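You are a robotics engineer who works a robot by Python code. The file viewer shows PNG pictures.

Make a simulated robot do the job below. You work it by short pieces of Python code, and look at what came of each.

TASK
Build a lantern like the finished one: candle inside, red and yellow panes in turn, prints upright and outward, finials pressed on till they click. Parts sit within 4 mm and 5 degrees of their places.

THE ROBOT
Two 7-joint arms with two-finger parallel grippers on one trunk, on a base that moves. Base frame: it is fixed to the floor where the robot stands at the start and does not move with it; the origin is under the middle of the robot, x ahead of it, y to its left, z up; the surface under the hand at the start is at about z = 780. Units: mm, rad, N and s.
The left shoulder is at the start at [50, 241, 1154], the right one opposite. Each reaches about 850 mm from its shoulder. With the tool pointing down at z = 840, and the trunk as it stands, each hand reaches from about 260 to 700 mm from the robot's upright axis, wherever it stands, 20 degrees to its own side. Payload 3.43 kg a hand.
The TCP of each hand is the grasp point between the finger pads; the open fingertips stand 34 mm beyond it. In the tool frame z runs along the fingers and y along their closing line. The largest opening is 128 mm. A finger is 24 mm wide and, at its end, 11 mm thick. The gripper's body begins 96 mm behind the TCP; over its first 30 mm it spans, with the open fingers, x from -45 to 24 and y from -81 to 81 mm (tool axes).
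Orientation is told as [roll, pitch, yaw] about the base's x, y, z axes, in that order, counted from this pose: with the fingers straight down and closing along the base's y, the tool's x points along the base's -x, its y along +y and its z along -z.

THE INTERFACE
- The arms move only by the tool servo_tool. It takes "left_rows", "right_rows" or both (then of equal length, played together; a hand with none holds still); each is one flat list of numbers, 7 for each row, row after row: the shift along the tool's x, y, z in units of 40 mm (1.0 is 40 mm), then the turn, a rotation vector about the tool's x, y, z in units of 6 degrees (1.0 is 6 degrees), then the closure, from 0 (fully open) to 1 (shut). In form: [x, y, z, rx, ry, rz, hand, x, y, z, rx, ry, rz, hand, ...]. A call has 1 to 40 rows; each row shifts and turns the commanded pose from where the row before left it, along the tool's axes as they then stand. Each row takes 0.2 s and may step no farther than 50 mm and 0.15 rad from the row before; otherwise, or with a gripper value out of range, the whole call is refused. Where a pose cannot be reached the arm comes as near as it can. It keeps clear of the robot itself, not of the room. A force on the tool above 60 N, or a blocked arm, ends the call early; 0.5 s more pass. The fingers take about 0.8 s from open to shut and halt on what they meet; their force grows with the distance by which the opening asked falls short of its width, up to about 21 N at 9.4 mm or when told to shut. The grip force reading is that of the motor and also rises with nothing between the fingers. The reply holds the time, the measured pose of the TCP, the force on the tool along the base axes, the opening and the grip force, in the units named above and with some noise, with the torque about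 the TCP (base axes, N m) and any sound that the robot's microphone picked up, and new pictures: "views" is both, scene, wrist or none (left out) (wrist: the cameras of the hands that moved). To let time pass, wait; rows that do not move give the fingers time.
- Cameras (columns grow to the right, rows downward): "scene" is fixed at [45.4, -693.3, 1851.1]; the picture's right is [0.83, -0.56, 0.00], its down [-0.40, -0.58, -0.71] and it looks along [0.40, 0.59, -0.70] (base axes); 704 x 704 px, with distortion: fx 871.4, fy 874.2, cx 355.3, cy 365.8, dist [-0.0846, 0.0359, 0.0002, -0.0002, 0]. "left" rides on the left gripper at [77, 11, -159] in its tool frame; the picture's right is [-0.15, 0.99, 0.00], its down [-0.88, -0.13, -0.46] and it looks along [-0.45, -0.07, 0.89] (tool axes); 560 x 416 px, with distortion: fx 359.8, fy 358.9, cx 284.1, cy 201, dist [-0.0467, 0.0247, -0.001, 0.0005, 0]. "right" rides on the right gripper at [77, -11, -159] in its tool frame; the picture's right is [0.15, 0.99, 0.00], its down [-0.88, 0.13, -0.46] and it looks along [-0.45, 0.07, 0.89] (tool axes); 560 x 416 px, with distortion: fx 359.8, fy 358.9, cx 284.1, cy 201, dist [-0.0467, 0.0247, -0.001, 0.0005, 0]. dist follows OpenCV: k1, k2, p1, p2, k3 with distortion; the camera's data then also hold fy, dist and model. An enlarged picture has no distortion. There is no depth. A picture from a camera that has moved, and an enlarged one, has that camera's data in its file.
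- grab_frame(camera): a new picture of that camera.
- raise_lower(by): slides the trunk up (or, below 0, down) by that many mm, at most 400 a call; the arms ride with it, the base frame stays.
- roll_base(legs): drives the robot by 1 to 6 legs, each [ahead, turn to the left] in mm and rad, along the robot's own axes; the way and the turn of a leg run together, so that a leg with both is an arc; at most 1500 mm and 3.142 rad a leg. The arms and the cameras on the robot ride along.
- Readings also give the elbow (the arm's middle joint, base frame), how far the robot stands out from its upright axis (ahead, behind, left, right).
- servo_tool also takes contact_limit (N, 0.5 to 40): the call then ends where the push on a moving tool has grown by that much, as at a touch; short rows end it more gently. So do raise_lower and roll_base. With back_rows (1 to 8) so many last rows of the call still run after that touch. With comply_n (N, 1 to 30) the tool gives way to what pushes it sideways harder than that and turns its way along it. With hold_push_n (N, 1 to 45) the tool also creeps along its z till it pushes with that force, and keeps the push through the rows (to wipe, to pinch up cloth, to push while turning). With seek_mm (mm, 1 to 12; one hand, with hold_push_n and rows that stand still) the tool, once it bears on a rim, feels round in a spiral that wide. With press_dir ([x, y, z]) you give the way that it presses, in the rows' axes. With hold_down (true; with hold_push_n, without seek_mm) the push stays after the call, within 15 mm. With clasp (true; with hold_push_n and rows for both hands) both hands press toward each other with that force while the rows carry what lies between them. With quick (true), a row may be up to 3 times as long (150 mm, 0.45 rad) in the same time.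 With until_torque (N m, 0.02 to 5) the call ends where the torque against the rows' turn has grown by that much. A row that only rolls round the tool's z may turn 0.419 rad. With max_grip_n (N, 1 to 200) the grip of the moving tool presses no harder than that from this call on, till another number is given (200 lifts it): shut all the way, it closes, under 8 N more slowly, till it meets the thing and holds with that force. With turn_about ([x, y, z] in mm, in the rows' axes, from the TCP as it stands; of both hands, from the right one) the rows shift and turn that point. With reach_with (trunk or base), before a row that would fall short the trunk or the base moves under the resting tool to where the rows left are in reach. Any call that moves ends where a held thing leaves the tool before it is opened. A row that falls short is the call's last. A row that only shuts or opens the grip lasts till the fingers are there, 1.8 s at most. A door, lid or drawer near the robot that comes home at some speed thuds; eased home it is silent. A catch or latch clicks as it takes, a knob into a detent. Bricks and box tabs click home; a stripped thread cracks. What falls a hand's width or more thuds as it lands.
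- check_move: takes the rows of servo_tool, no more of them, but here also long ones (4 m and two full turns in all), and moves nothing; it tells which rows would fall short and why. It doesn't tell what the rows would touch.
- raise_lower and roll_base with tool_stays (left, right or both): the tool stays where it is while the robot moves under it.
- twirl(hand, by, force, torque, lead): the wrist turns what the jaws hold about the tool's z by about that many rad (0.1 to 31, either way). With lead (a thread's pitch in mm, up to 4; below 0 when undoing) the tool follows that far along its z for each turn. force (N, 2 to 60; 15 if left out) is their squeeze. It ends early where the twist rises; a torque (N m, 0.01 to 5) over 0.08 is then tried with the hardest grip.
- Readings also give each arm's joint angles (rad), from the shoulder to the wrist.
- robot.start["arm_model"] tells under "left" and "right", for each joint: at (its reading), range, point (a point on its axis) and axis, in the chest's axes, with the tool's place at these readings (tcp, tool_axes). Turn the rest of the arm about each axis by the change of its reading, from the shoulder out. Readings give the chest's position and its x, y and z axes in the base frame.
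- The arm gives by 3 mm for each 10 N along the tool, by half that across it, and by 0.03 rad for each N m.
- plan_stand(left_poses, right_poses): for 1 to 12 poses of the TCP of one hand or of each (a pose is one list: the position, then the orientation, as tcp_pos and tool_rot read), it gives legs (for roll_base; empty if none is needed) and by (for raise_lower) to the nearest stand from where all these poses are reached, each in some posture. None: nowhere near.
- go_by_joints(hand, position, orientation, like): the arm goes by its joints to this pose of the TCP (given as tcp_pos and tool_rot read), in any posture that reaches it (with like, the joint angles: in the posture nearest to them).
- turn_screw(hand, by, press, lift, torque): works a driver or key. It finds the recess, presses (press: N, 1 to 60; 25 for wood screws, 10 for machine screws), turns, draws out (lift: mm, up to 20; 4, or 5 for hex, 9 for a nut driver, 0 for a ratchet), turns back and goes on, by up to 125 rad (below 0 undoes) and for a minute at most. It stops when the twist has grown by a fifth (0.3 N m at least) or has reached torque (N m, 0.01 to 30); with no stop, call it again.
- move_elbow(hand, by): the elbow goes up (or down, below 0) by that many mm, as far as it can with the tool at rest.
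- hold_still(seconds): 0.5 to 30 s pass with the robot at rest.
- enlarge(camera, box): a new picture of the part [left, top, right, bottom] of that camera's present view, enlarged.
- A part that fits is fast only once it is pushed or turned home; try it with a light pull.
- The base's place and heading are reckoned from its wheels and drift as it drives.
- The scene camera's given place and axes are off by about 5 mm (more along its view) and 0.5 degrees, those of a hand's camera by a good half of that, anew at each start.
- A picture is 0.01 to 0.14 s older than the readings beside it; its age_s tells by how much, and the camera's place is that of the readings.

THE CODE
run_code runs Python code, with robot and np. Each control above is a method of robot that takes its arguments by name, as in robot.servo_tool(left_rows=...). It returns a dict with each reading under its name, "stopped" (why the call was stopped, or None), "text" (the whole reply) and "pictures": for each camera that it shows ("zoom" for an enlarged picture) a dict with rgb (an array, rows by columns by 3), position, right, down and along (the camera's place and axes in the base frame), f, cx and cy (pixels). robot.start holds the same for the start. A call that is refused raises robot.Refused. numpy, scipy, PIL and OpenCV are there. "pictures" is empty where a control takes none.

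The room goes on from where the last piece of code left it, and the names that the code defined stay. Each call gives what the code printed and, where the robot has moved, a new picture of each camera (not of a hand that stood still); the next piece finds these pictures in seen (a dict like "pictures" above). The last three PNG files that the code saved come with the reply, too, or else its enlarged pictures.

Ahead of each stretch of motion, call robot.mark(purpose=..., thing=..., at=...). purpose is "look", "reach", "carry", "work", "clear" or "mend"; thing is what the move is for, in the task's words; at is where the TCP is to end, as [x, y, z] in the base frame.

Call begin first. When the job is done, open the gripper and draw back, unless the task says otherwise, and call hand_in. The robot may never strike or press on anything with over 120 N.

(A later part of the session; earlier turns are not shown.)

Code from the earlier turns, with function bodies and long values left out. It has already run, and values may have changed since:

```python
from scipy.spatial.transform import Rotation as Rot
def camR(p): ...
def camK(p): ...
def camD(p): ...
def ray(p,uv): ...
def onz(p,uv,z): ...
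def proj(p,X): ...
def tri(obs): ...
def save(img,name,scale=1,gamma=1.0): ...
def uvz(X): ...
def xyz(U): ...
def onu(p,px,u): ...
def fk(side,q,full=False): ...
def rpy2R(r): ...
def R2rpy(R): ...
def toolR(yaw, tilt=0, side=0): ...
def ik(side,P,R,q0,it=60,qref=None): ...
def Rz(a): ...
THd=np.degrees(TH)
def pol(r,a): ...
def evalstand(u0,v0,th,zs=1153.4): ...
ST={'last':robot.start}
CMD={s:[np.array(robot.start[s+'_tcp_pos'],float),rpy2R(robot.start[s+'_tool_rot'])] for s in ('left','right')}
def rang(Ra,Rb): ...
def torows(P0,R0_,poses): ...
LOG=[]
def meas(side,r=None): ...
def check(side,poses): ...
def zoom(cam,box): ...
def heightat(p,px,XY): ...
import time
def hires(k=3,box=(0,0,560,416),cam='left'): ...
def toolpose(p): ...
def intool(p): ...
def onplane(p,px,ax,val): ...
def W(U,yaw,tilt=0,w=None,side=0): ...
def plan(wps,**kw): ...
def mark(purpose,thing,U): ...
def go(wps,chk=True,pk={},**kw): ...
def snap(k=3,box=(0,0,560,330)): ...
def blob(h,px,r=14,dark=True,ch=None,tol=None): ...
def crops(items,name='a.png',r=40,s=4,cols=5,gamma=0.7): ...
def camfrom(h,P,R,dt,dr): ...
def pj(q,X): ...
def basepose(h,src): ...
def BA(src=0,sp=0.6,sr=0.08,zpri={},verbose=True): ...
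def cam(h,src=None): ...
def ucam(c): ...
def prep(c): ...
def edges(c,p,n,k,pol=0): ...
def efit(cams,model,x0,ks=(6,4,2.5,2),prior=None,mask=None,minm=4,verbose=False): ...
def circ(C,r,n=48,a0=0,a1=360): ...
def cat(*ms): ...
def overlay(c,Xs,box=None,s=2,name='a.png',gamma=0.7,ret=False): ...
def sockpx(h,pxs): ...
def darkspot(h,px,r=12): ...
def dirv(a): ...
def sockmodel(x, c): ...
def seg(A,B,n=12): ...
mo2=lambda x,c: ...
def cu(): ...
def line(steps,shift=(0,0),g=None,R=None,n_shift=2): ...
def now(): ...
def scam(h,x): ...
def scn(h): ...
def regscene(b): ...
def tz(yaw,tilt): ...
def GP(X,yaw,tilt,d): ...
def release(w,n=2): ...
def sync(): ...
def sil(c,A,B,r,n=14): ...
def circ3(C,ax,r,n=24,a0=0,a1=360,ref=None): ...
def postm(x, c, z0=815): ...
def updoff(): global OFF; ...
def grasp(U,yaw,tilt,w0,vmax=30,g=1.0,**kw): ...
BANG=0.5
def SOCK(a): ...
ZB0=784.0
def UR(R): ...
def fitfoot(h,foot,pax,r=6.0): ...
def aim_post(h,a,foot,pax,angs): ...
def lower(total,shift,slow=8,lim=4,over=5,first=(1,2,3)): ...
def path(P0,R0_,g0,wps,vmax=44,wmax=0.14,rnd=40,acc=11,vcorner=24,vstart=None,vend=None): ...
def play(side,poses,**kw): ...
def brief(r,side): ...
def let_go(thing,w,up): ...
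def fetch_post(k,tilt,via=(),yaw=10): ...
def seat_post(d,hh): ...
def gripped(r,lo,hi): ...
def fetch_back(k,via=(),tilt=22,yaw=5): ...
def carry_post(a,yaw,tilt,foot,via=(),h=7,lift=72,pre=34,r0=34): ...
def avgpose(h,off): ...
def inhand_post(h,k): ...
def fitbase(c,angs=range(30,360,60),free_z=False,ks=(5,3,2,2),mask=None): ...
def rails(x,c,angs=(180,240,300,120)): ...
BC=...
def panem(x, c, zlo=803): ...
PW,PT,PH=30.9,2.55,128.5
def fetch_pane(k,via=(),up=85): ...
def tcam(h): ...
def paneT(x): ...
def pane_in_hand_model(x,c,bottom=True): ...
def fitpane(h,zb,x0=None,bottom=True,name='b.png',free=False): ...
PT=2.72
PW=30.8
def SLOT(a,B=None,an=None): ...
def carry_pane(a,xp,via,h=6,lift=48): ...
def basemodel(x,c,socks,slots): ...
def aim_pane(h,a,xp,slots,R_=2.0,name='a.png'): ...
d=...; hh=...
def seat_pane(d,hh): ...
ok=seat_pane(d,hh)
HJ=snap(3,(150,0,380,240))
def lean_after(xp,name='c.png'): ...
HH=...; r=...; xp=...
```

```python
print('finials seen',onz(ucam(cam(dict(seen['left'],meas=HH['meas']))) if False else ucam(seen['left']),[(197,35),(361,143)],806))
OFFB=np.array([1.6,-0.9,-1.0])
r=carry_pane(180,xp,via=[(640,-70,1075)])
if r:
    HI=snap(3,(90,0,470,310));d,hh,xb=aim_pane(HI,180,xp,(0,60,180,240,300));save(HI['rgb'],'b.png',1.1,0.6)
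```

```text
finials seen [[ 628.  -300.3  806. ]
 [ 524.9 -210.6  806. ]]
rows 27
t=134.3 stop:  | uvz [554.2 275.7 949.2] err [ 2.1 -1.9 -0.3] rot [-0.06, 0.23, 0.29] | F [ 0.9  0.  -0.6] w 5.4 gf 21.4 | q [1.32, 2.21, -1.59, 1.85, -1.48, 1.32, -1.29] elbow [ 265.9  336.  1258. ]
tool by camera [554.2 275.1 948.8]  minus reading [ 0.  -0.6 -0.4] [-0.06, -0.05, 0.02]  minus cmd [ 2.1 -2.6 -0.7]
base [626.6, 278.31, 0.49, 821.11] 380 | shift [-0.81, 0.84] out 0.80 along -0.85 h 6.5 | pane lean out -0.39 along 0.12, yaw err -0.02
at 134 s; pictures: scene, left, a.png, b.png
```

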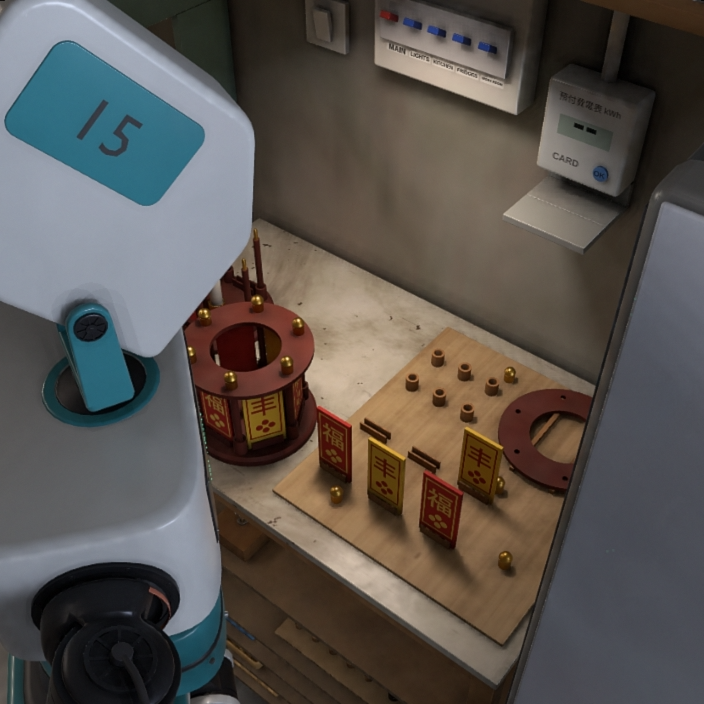

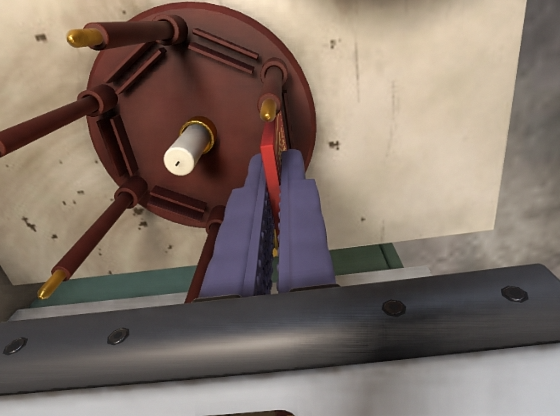

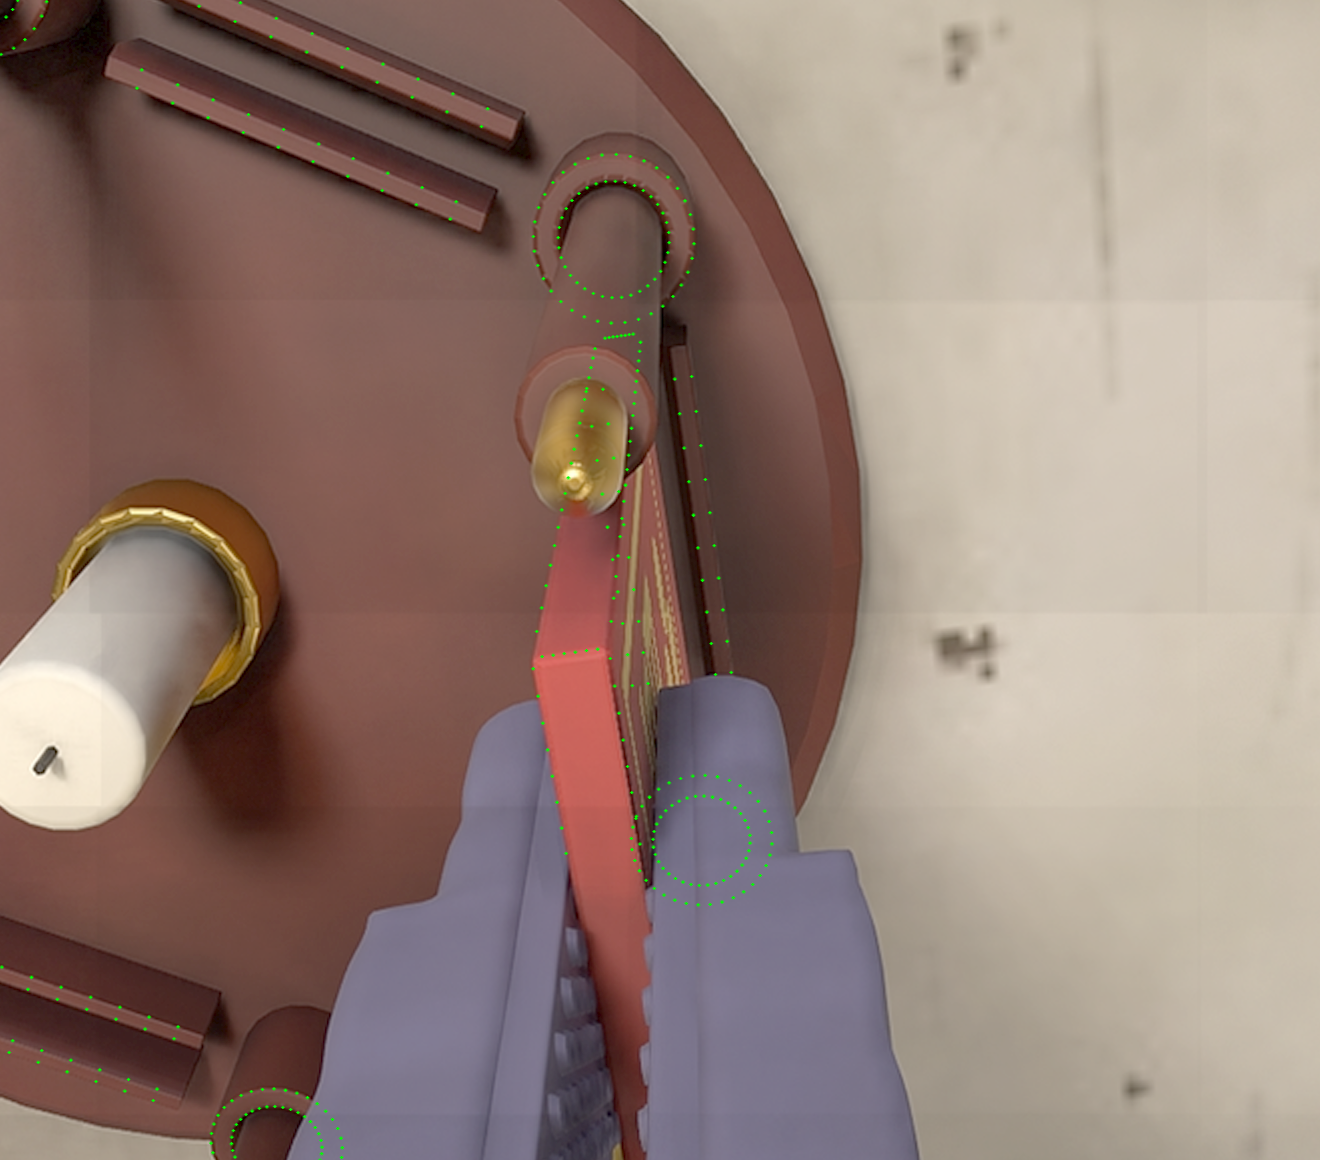

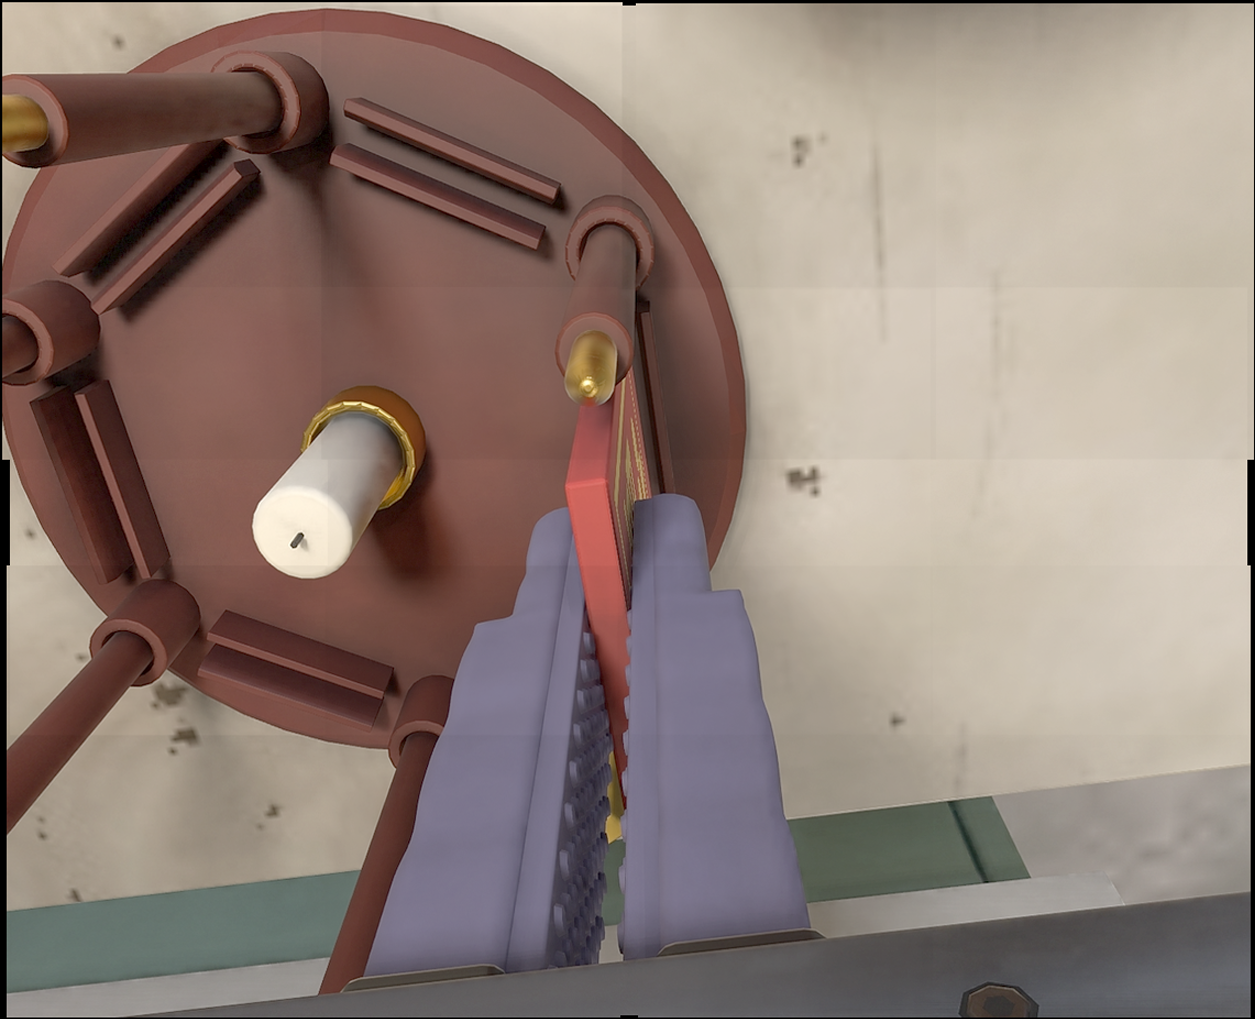

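```python
def seat_pane(h,xp,d,hh,gain=0.8):
    P,R=toolpose(h);R=UR(Rot.from_matrix(np.array([R,h['meas'][1]])).mean().as_matrix());B,Q=paneT(xp);up=-(R@Q)[:,2]
    rv=np.cross(up,[0,0,1.])*gain;dR=Rot.from_rotvec(rv).as_matrix();sh=np.array(d)-(dR@R@B-R@B)[:2]
    Rn=Rz(THd)@dR@Rz(-THd)@CMD['left'][1];exp=hh+29.8;mark('carry','pane',cu()+[sh[0],sh[1],-exp])
    st=[1,2,3];n=int(np.ceil((exp-11)/4.8));st+=[(exp-11)/n]*n+[2]*5
    z0=now()[0][2];r=play('left',line(st,sh,R=Rn),contact_limit=3.5);U=now()[0];dz=z0-U[2];print('turned',np.round(np.degrees(rv),2).tolist(),'went down %.1f of expected %.1f'%(dz,exp),U)
    return bool(r['stopped']) and abs(dz-exp)<3
def let_go_pane():
    mark('clear','pane',cu()+[0,0,85]);return play('left',release(9.5,2)+release(24,1))
def lean_after(xp,name='c.png'):
    time.sleep(1.0)
    h=hires(3,(187,60,373,198));c=tcam(h);B,Q=paneT(xp)
    def mo(x,c):
        Q2=Rot.from_rotvec(np.radians([x[0],x[1],x[2]])).as_matrix()@Q;at=lambda a,b,hh:B+Q2@np.array([a,b*PT,-hh])
        return cat(*([seg(at(PW,b,PH),at(-10,b,PH),16) for b in (-1,1)]+[seg(at(PW,-0.8,PH),at(PW,0.8,PH),6)]))
    x,n=max([efit([c],mo,[a,0,0],ks=(6,3,2),minm=2.5,prior=lambda x:[x[2]]) for a in (0,-1,1,-2,2,-3,3)],key=lambda t:t[1])
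    print('lean after release (deg)',np.round(x,2).tolist(),n);overlay(c,[mo(x,c)[0]],s=1.5,name=name,box=(0,0,h['rgb'].shape[1],h['rgb'].shape[0]));return abs(x[0])<2.5
if seat_pane(HI,xp,d,hh):
    let_go_pane()
    if lean_after(xp):
        OFFP=np.array([1.6,-2.8,-0.4])
        r=fetch_pane('BR',via=[(625,30,1015)])
        if gripped(r,4,7):
            HH=snap(3,(187,60,373,198));Pg,Rg=avgpose(HH,OFFP);xp=fitpane(HH,Pg[2]-ZB0);HK=snap(3,(0,0,560,300))
```

```text
t=137.5 stop: stopped in row 14 (left hand): the force on the tool changed by as much as was asked; the commanded pose now l | uvz [551.9 278.4 912.4] err [ 1.3 -0.4  0. ] rot [-0.11, 0.16, 0.4] | F [-0.4  0.4  0.4] w 5.4 gf 20.6 | q [1.32, 2.19, -1.71, 1.83, -1.51, 1.2, -1.3] elbow [ 276.4  332.7 1255.4]
turned [-0.12, -0.34, 0.0] went down 36.5 of expected 36.3 [552.  277.7 912.3]
t=138.8 stop:  | uvz [551.9 278.4 912.4] err [ 1.3 -0.4  0. ] rot [-0.11, 0.16, 0.4] | F [-0.4  0.3  0.6] w 23.7 gf 0.1 | q [1.32, 2.19, -1.71, 1.83, -1.51, 1.2, -1.3] elbow [ 276.4  332.7 1255.4]
lean after release (deg) [-0.11, -0.26, -0.22] 26
rows 26
t=144.8 stop:  | uvz [ 582.1 -316.6  906.5] err [ 2.6 -0.2  1.1] rot [-0.06, 0.34, 0.14] | F [-1.4  0.1 -0.4] w 5.7 gf 20.9 | q [1.26, 0.54, -1.33, 1.43, -1.84, 1.61, -0.07] elbow [ 541.9  -18.9 1136.9]
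tool by camera [ 581.4 -317.7  905.7]  minus reading [-0.6 -1.1 -0.8] [-0.15, 0.13, -0.02]  minus cmd [ 1.9 -1.3  0.3]
pane in hand [0.39, 0.14, 121.55, -0.21, -0.49, 0.35, 2.87] 65 of 70
tool by camera [ 581.4 -317.7  905.7]  minus reading [-0.6 -1.1 -0.8] [-0.15, 0.13, -0.02]  minus cmd [ 1.9 -1.3  0.3]
at 145 s; pictures: scene, left, c.png, b.png
```

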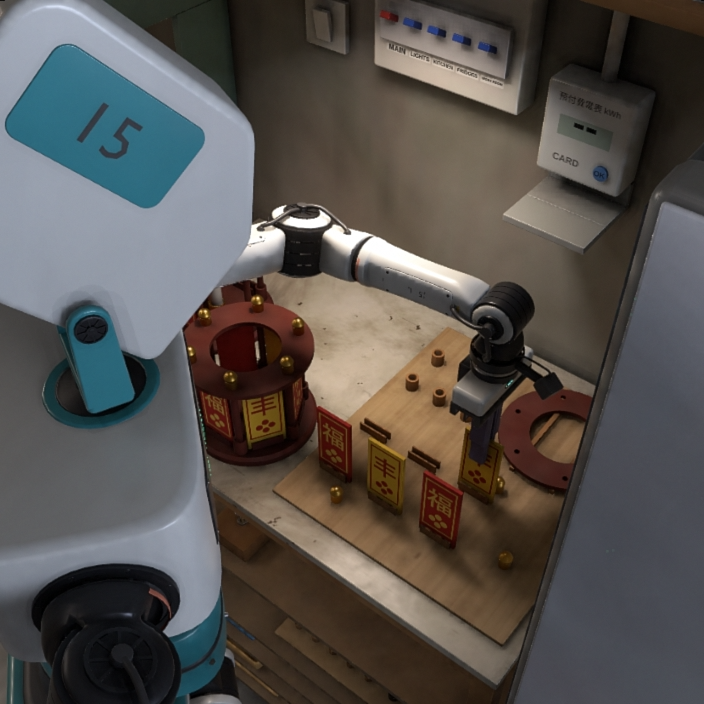

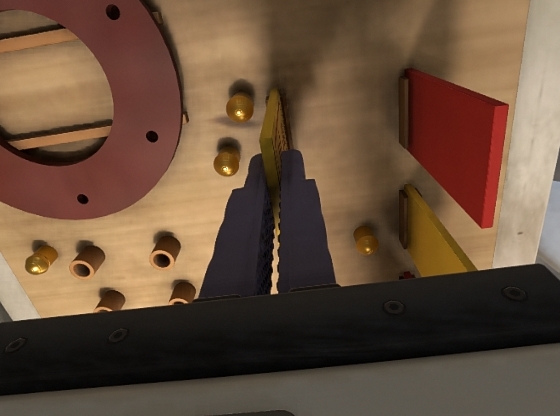

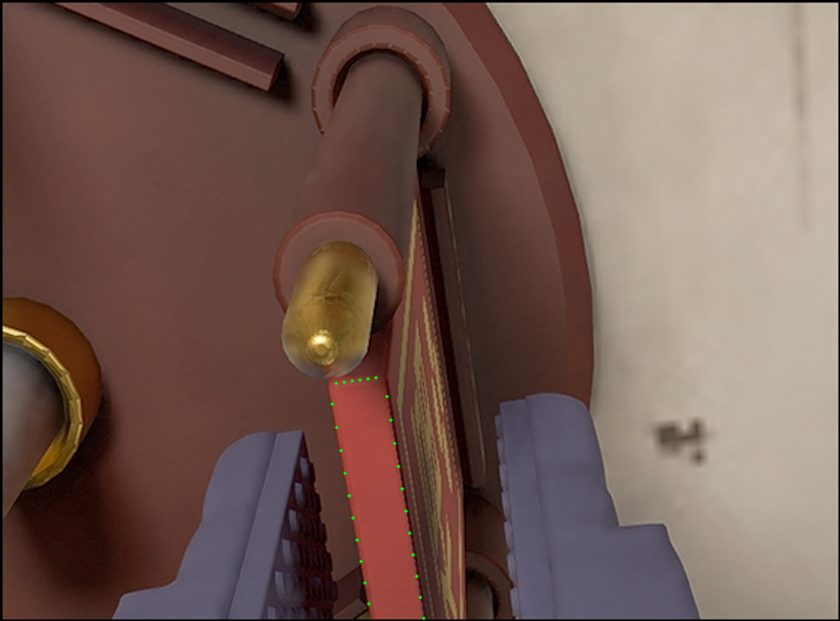

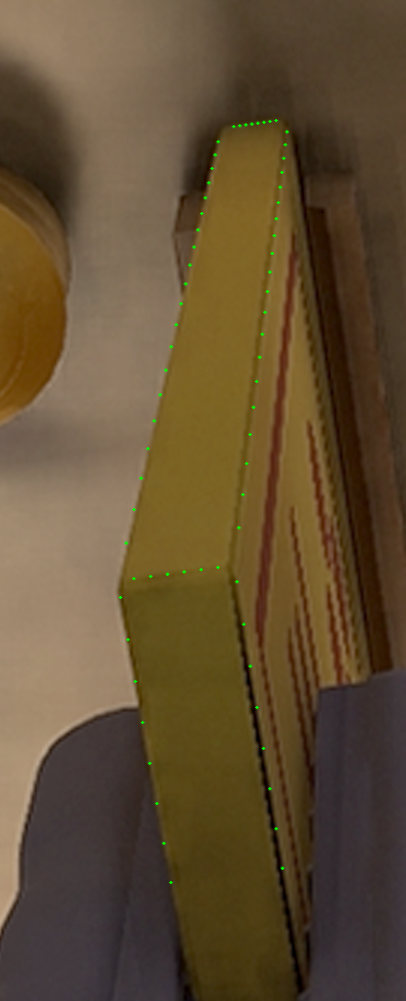

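```python
OFFB=np.array([2.2,-1.8,-1.0])
r=carry_pane(240,xp,via=[(630,-100,1070)],lift=55)
if r:
    HI=snap(3,(90,0,470,310));d,hh,xb=aim_pane(HI,240,xp,(0,60,240,300))
```

```text
rows 27
t=150.7 stop:  | uvz [589.5 216.8 951.5] err [ 0.9 -0.7  1.6] rot [0.13, 0.12, -0.01] | F [-0.7  0.5 -1.1] w 5.3 gf 21.0 | q [1.19, 2.06, -1.47, 1.87, -1.47, 1.3, -0.06] elbow [ 317.5  324.8 1267.7]
tool by camera [589.2 217.1 950.2]  minus reading [-0.3  0.3 -1.3] [0.01, 0.01, 0.11]  minus cmd [ 0.6 -0.3  0.3]
base [624.23, 280.19, 0.46, 820.71] 344 | shift [-1.22, -0.96] out 1.43 along -0.59 h 7.9 | pane lean out -0.16 along 0.68, yaw err -0.22
at 151 s; pictures: scene, left, a.png
```

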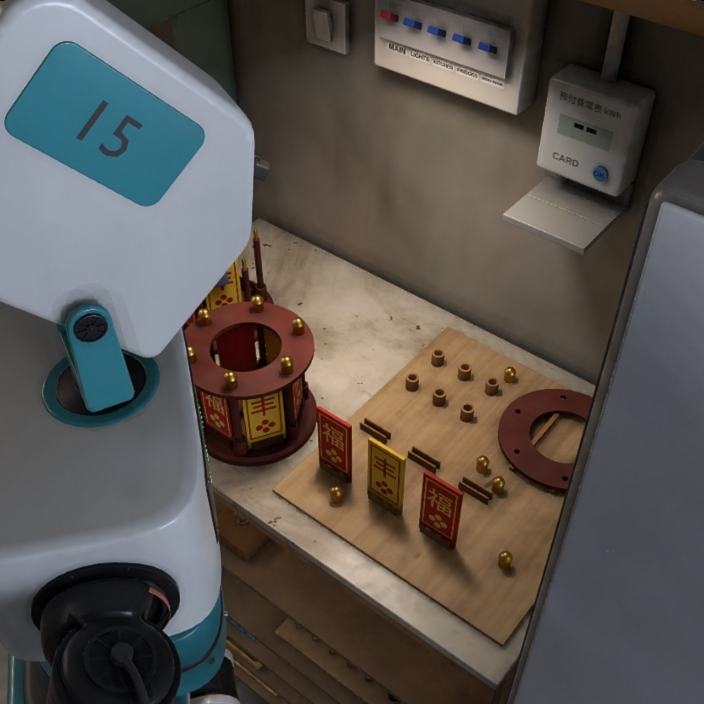

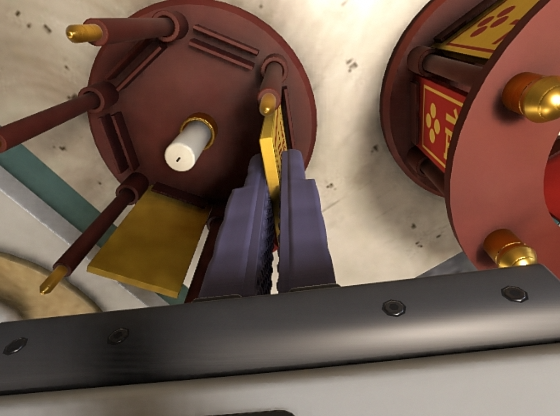

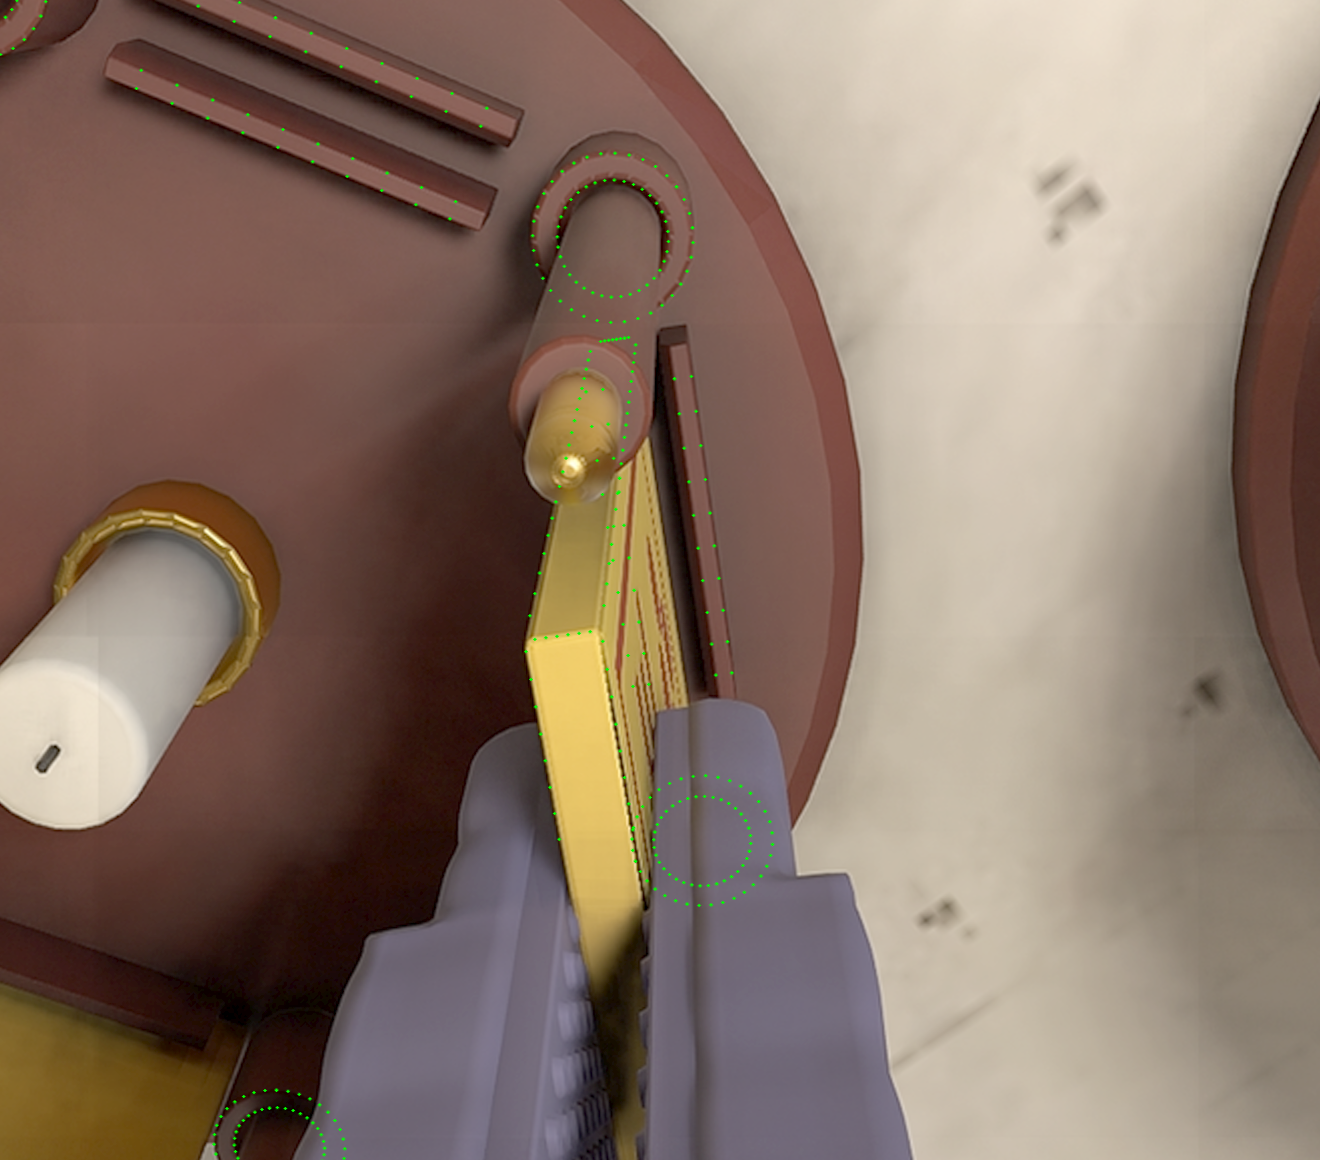

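```python
def placed_pane(c,a,xb,name=None):
    S=SLOT(a,xb[[0,1,3]],xb[2]);n_,t_=dirv(a+xb[2]),dirv(a+xb[2]+90);z0=S[2]-30
    def mo(x,c):
        up=np.array([0,0,1.])+n_*np.radians(x[2]);C=np.array([S[0],S[1],z0])+n_*x[0]+t_*x[1];at=lambda a_,b,z:C+n_*a_*2.9+t_*b*PW+up*z
        o=c['position']-C;sa=np.sign(o@n_);sb=np.sign(o@t_)
        return cat(*([seg(at(a_,-1,PH),at(a_,1,PH),14) for a_ in (-1,1)]+[seg(at(a_,b,25),at(a_,b,PH),14) for a_,b in ((sa,1),(sa,-1),(-sa,sb))]))
    x,n=max([efit([c],mo,[0,0,l],ks=(6,3,2),minm=2.5,prior=lambda x:[x[0]*2]) for l in (0,-1,1,-2,2,-4,4,-6,6)],key=lambda t:t[1])
    print('pane',a,'out %.1f along %.1f lean %.1f deg'%tuple(x),n);X=mo(x,c)[0]
    if name: overlay(c,[X],s=2,name=name,gamma=0.6)
    return X
placed_pane(ucam(cam(HI)),120,xb,'a.png')
if seat_pane(HI,xp,d,hh):
    let_go_pane()
    if lean_after(xp):
        OFFP=np.array([1.6,-2.2,-0.2])
        r=fetch_pane('FL',via=[(600,60,1025)])
        if gripped(r,4,7):
            HH=snap(3,(187,60,373,198));Pg,Rg=avgpose(HH,OFFP);xp=fitpane(HH,Pg[2]-ZB0)
```

```text
pane 120 out -2.1 along 0.8 lean 1.5 deg 55
t=153.6 stop: stopped in row 12 (left hand): the force on the tool changed by as much as was asked; the commanded pose now l | uvz [588.5 216.9 915.7] err [2.3 0.  0. ] rot [-0.03, 0.31, -0.01] | F [ 0.5 -0.5  0.6] w 5.3 gf 20.5 | q [1.16, 2.03, -1.56, 1.86, -1.49, 1.18, -0.06] elbow [ 328.8  323.1 1264.3]
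turned [-0.16, -0.53, 0.0] went down 34.5 of expected 37.7 [588.  215.3 915.6]
at 154 s; pictures: scene, left, a.png
```

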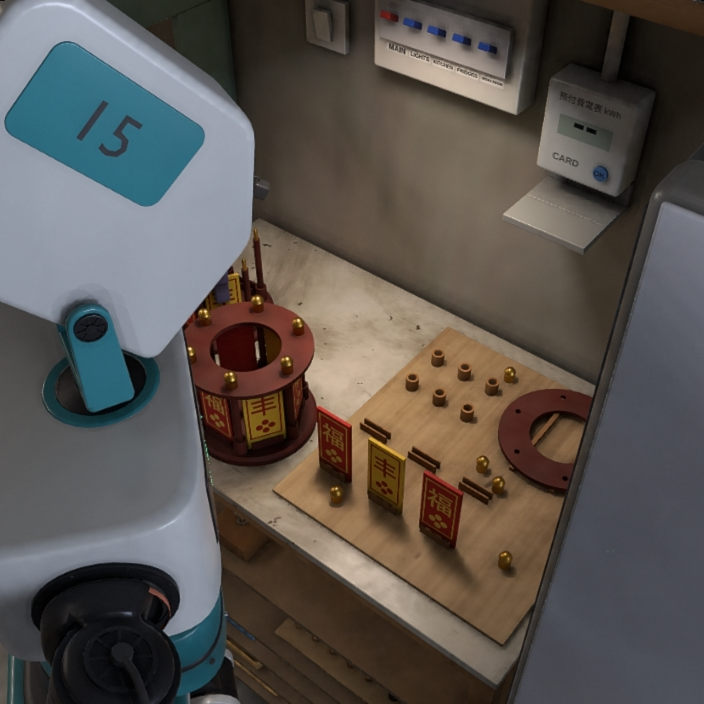

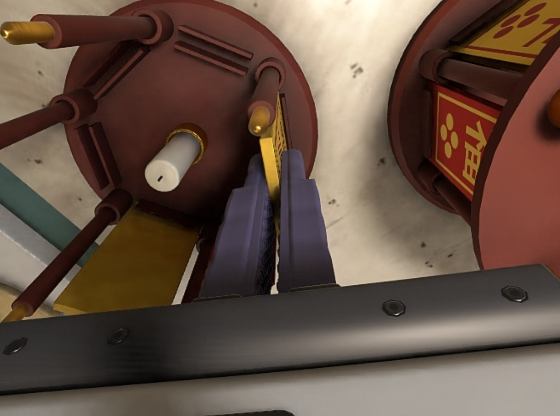

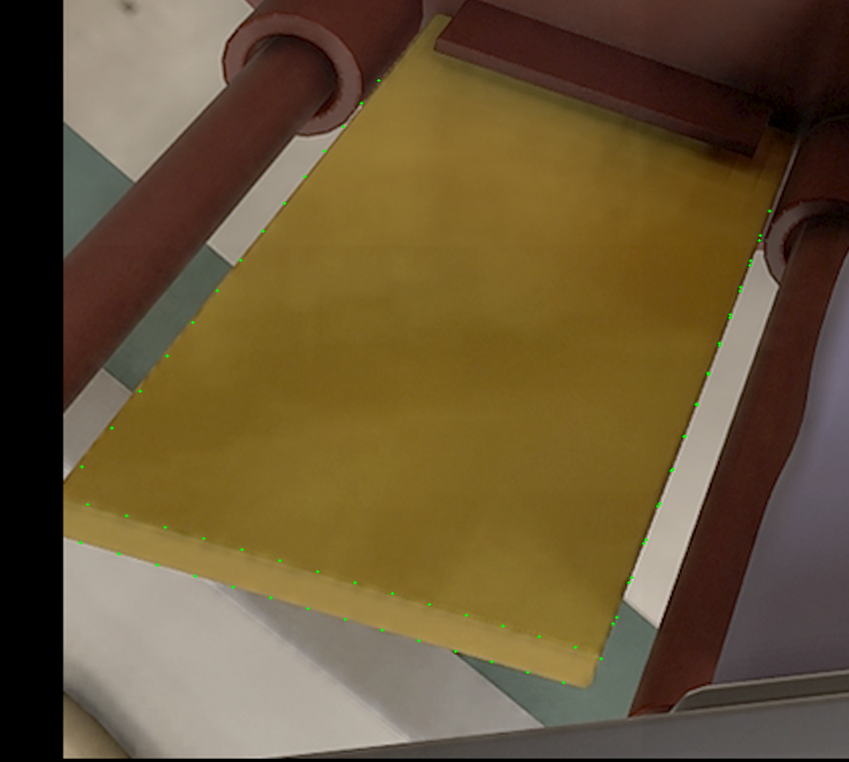

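```python
def aim_pane(h,a,xp,slots,R_=2.0,name='a.png',c0=None):
    c=ucam(cam(h));socks=range(30,360,60);best=None;c0=BC if c0 is None else c0
    for du in (0,-R_,R_):
        for dv in (0,-R_,R_):
            x,n=efit([c],lambda x,c:basemodel(x,c,socks,slots),[c0[0]+du,c0[1]+dv,BANG,BC[2]],ks=(5,3,2,2),prior=lambda x:[(x[2]-BANG)*3,(x[3]-BC[2])*1])
            if best is None or n>best[1]: best=(x,n)
    xb,n=best;P,R=toolpose(h);P=uvz(P);R=UR(R);B,Q=paneT(xp);F=P+R@B;S=SLOT(a,xb[[0,1,3]],xb[2]);d=(S-F)[:2];Rw=R@Q
    n_,t_=dirv(a+xb[2]),dirv(a+xb[2]+90)
    print('base',np.round(xb,2).tolist(),n,'| shift',np.round(d,2).tolist(),'out %.2f along %.2f'%(d@n_[:2],d@t_[:2]),'h %.1f'%(F[2]-S[2]),'| pane lean out %.2f along %.2f, yaw err %.2f'%(np.degrees(-Rw[:,2]@n_),np.degrees(-Rw[:,2]@t_),np.degrees(Rw[:,1]@t_)))
    Xp=P+pane_in_hand_model(xp,None)[0]@R.T;p=pj(c,S)
    overlay(c,[basemodel(xb,c,socks,slots)[0],Xp],box=(p[0]-330,p[1]-280,p[0]+230,p[1]+300),s=1.6,name=name,gamma=0.6);return d,F[2]-S[2],xb
HJ=snap(3,(20,0,380,260));_=aim_pane(HJ,240,xp,(0,60,240,300),c0=xb[:2])
for r_ in LOG[-1:]: print(r_['text'])
```

```text
tool by camera [588.  215.3 915.6]  minus reading [-0.6 -1.6 -0.1] [0.01, -0.08, 0.04]  minus cmd [ 1.7 -1.6 -0.1]
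base [625.43, 278.84, 0.42, 821.82] 348 | shift [0.22, 0.26] out -0.34 along 0.06 h -27.7 | pane lean out -0.22 along 0.14, yaw err -0.25
time: 153.6
left_tcp_pos: [504.4, 372.8, 915.7]
left_tool_rot: [0.001, 0.005, 2.91]
left_ft_force: [0.6, -0.3, 0.6]
left_moment: [0.0, -0.01, 0.01]
left_width: 5.3
left_finger_force: 20.5
left_joint angles: [1.164, 2.03, -1.562, 1.857, -1.492, 1.175, -0.059]
left_elbow: [225.3, 402.2, 1264.3]
right_tcp_pos: [248.5, -524.9, 810.2]
right_tool_rot: [0.0, 0.0, -1.929]
right_ft_force: [1.0, 0.2, 0.3]
right_moment: [-0.03, 0.01, 0.0]
right_width: 128.2
right_finger_force: 0.0
right_joint angles: [1.248, 1.368, -1.892, 2.224, -2.044, 1.122, -0.595]
right_elbow: [19.5, -661.1, 1185.3]
left joints allow a turn about the tool's z of: [2.967, -2.967]
trunk travel left (down, up): [-388.0, 13.0]
robot x, y, heading: [94.2, -114.5, -0.36]
stands out: [370.0, 280.0, 666.0, 606.0]
chest position: [95.3, -113.0, 1217.6]
chest axes: [[0.9357, -0.3527, 0.0], [0.3527, 0.9357, 0.0001], [0.0, -0.0001, 1.0]]
stopped in row 12 (left hand): the force on the tool changed by as much as was asked; the commanded pose now lies on the row's line, as far along as the tool got
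at 154 s; pictures: a.png
```

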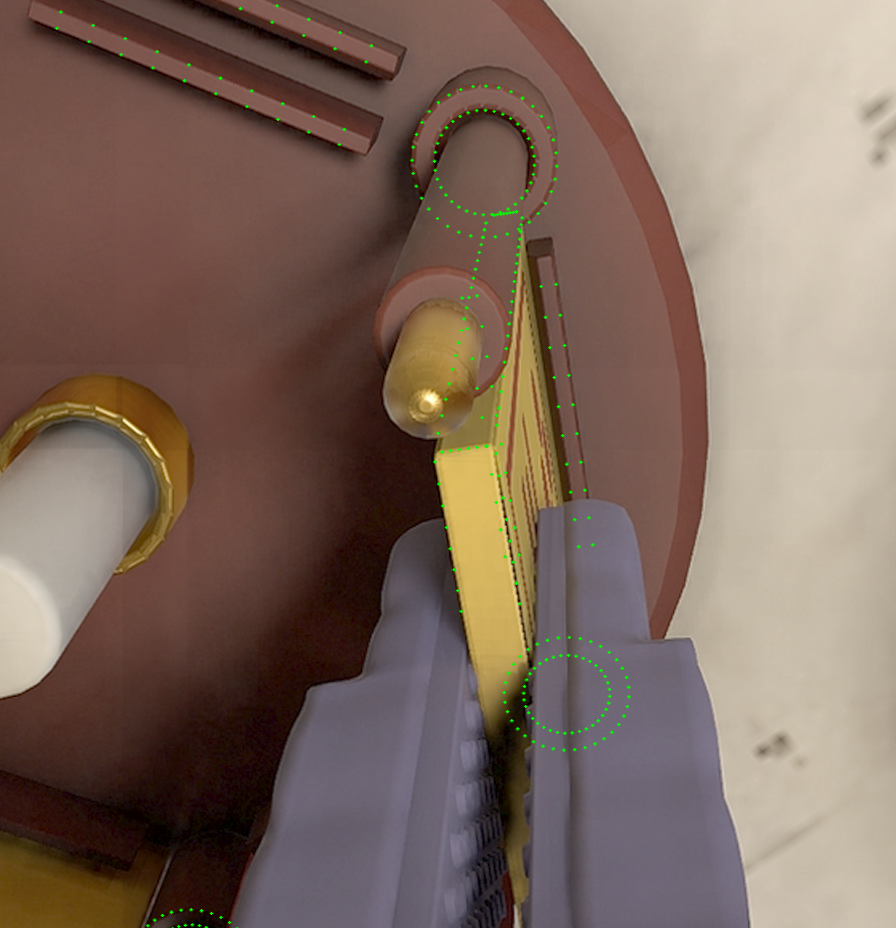

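```python
mark('work','pane',cu()+[0,0,-2.5])
r=play('left',line([1,1,1,1,1]),contact_limit=5);print(now()[0])
HJ=snap(3,(20,0,380,260));_=aim_pane(HJ,240,xp,(0,60,240,300),c0=xb[:2])
```

```text
t=155.0 stop: stopped in row 4 (left hand): the force on the tool changed by as much as was asked; the commanded pose now li | uvz [588.4 216.8 915.6] err [ 2.2 -0.   0. ] rot [-0.03, 0.31, -0.01] | F [-0.9  1.2  0.9] w 5.3 gf 21.3 | q [1.16, 2.03, -1.56, 1.86, -1.49, 1.18, -0.06] elbow [ 327.9  321.4 1265.7]
[587.9 215.2 915.5]
tool by camera [587.9 215.2 915.5]  minus reading [-0.5 -1.6 -0.1] [0.04, -0.08, 0.04]  minus cmd [ 1.7 -1.7 -0.1]
base [625.43, 278.78, 0.43, 821.77] 349 | shift [0.27, 0.24] out -0.34 along 0.12 h -27.8 | pane lean out -0.19 along 0.15, yaw err -0.25
at 155 s; pictures: scene, a.png
```

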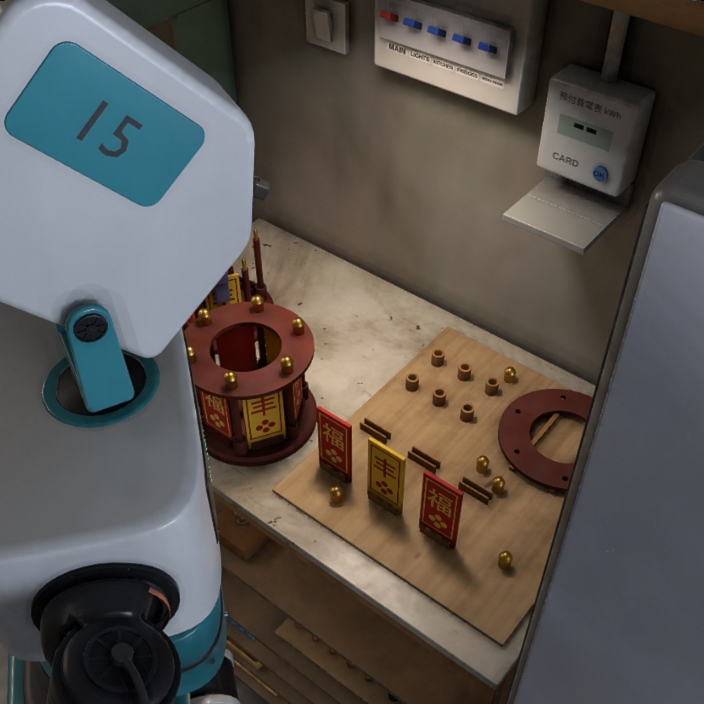

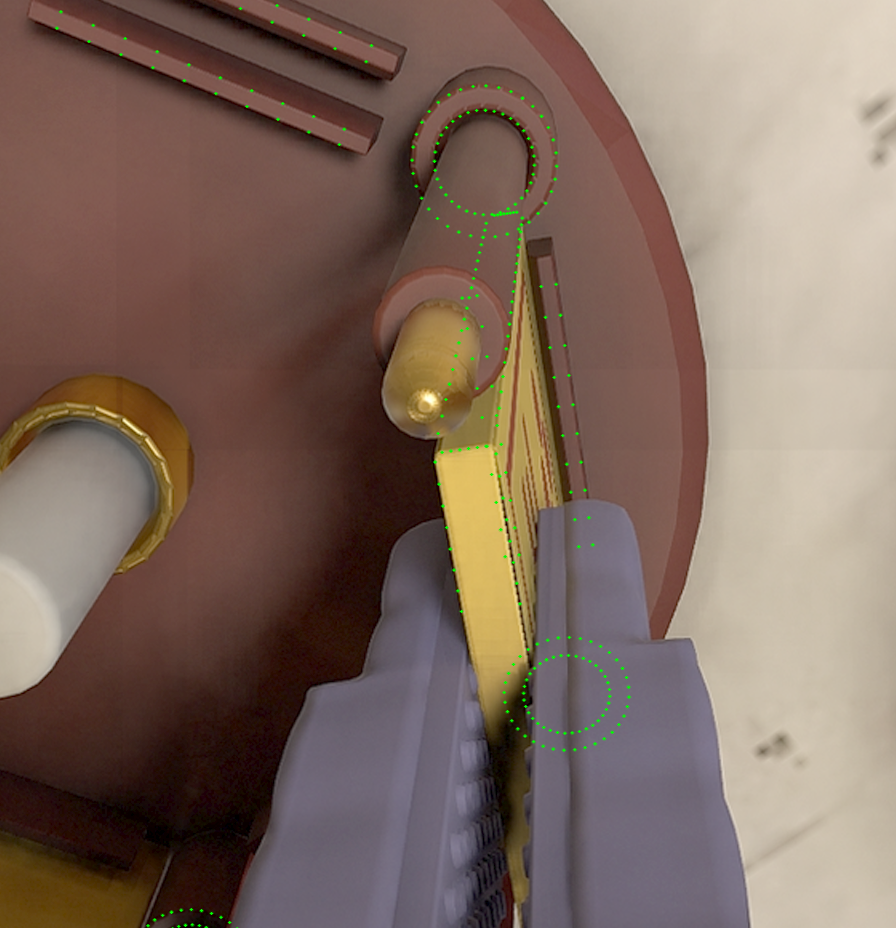

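```python
let_go_pane()
if lean_after(xp):
    OFFP=np.array([1.6,-2.2,0.0])
    r=fetch_pane('FL',via=[(600,50,1025)])
    if gripped(r,4,7):
        HH=snap(3,(187,60,373,198));Pg,Rg=avgpose(HH,OFFP);xp=fitpane(HH,Pg[2]-ZB0)
```

```text
t=156.6 stop:  | uvz [588.4 216.8 915.6] err [ 2.2 -0.   0. ] rot [-0.01, 0.36, -0.01] | F [-0.4  0.4  0. ] w 23.8 gf 0.1 | q [1.16, 2.03, -1.56, 1.86, -1.49, 1.18, -0.06] elbow [ 327.9  321.4 1265.7]
lean after release (deg) [-0.08, -0.19, -0.31] 29
rows 21
t=162.6 stop:  | uvz [ 479.3 -128.   904.1] err [ 1.1 -0.3 -0.9] rot [0.17, 0.52, 0.03] | F [-1.3 -0.1  0.2] w 5.7 gf 20.5 | q [1.0, 1.14, -1.23, 2.27, -1.85, 1.57, 0.16] elbow [ 510.5  169.8 1147.2]
tool by camera [ 478.8 -128.6  903.7]  minus reading [-0.5 -0.6 -0.4] [-0.14, 0.07, 0.06]  minus cmd [ 0.6 -0.9 -1.3]
pane in hand [-0.31, 0.09, 120.45, -0.27, -0.12, 0.39, 2.9] 69 of 70
at 163 s; pictures: scene, left, c.png, b.png
```

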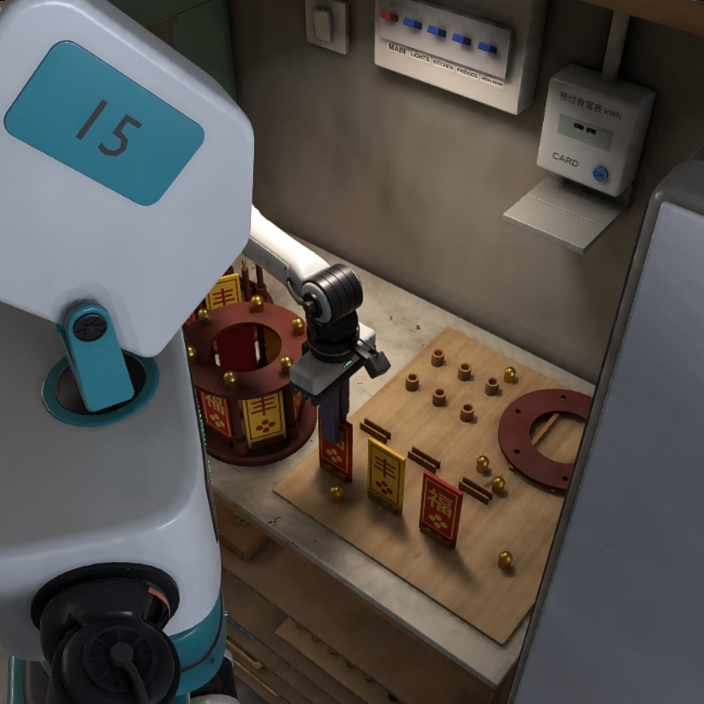

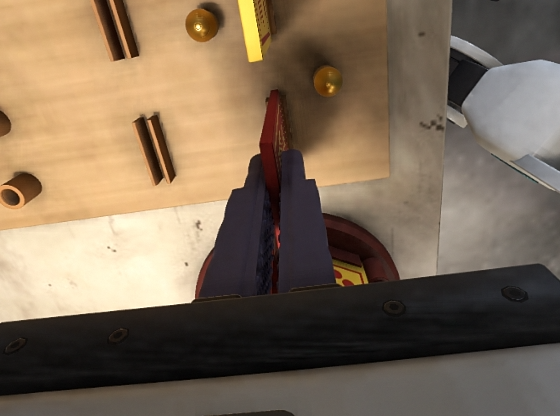

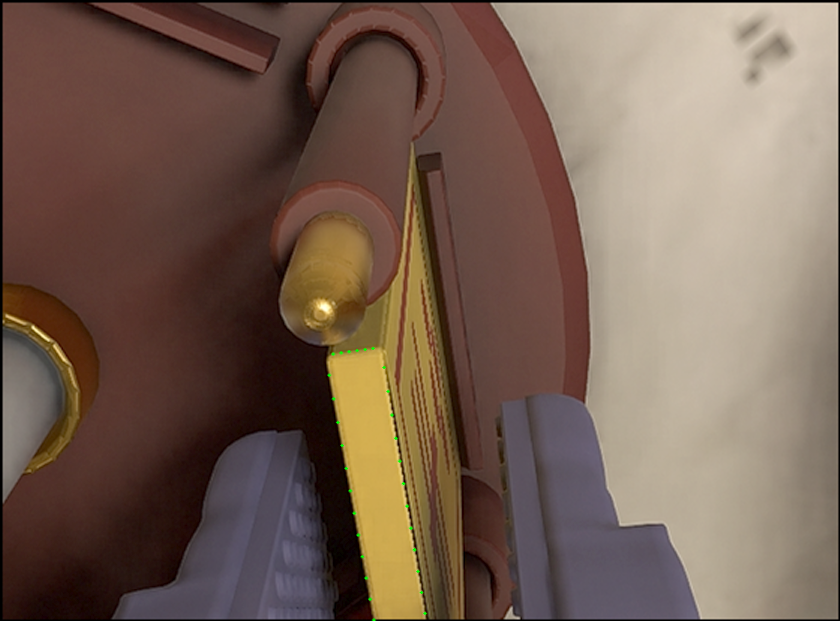

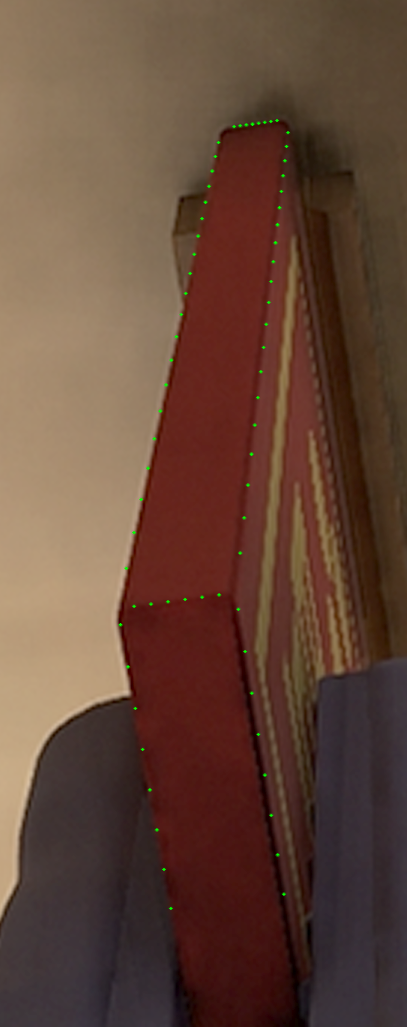

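```python
OFFB=np.array([3.0,-0.8,-0.5])
r=carry_pane(300,xp,via=[(590,-90,1078)],lift=60)
if r:
    HI=snap(3,(20,0,380,310));d,hh,xb=aim_pane(HI,300,xp,(0,60,120,300),c0=(625,279))
    placed_pane(ucam(cam(HI)),180,xb);placed_pane(ucam(cam(HI)),120,xb);
```

```text
rows 32
t=169.3 stop:  | uvz [662.8 217.2 947.2] err [ 0.9  0.2 -1.1] rot [0.06, 0.24, -0.01] | F [ 0.2 -0.4 -0.5] w 5.0 gf 21.1 | q [1.21, 1.83, -1.42, 1.56, -1.48, 1.38, 0.9] elbow [ 378.8  305.2 1243.1]
tool by camera [663.5 216.2 946.9]  minus reading [ 0.7 -1.  -0.3] [-0.0, -0.08, 0.05]  minus cmd [ 1.6 -0.9 -1.4]
base [624.99, 277.11, 0.41, 820.8] 315 | shift [-0.69, -2.41] out 1.73 along -1.82 h 5.6 | pane lean out -0.14 along 0.23, yaw err -0.26
pane 180 out -0.7 along 0.1 lean 0.6 deg 63
pane 120 out 0.1 along 0.7 lean 0.4 deg 63
at 169 s; pictures: scene, left, a.png
```

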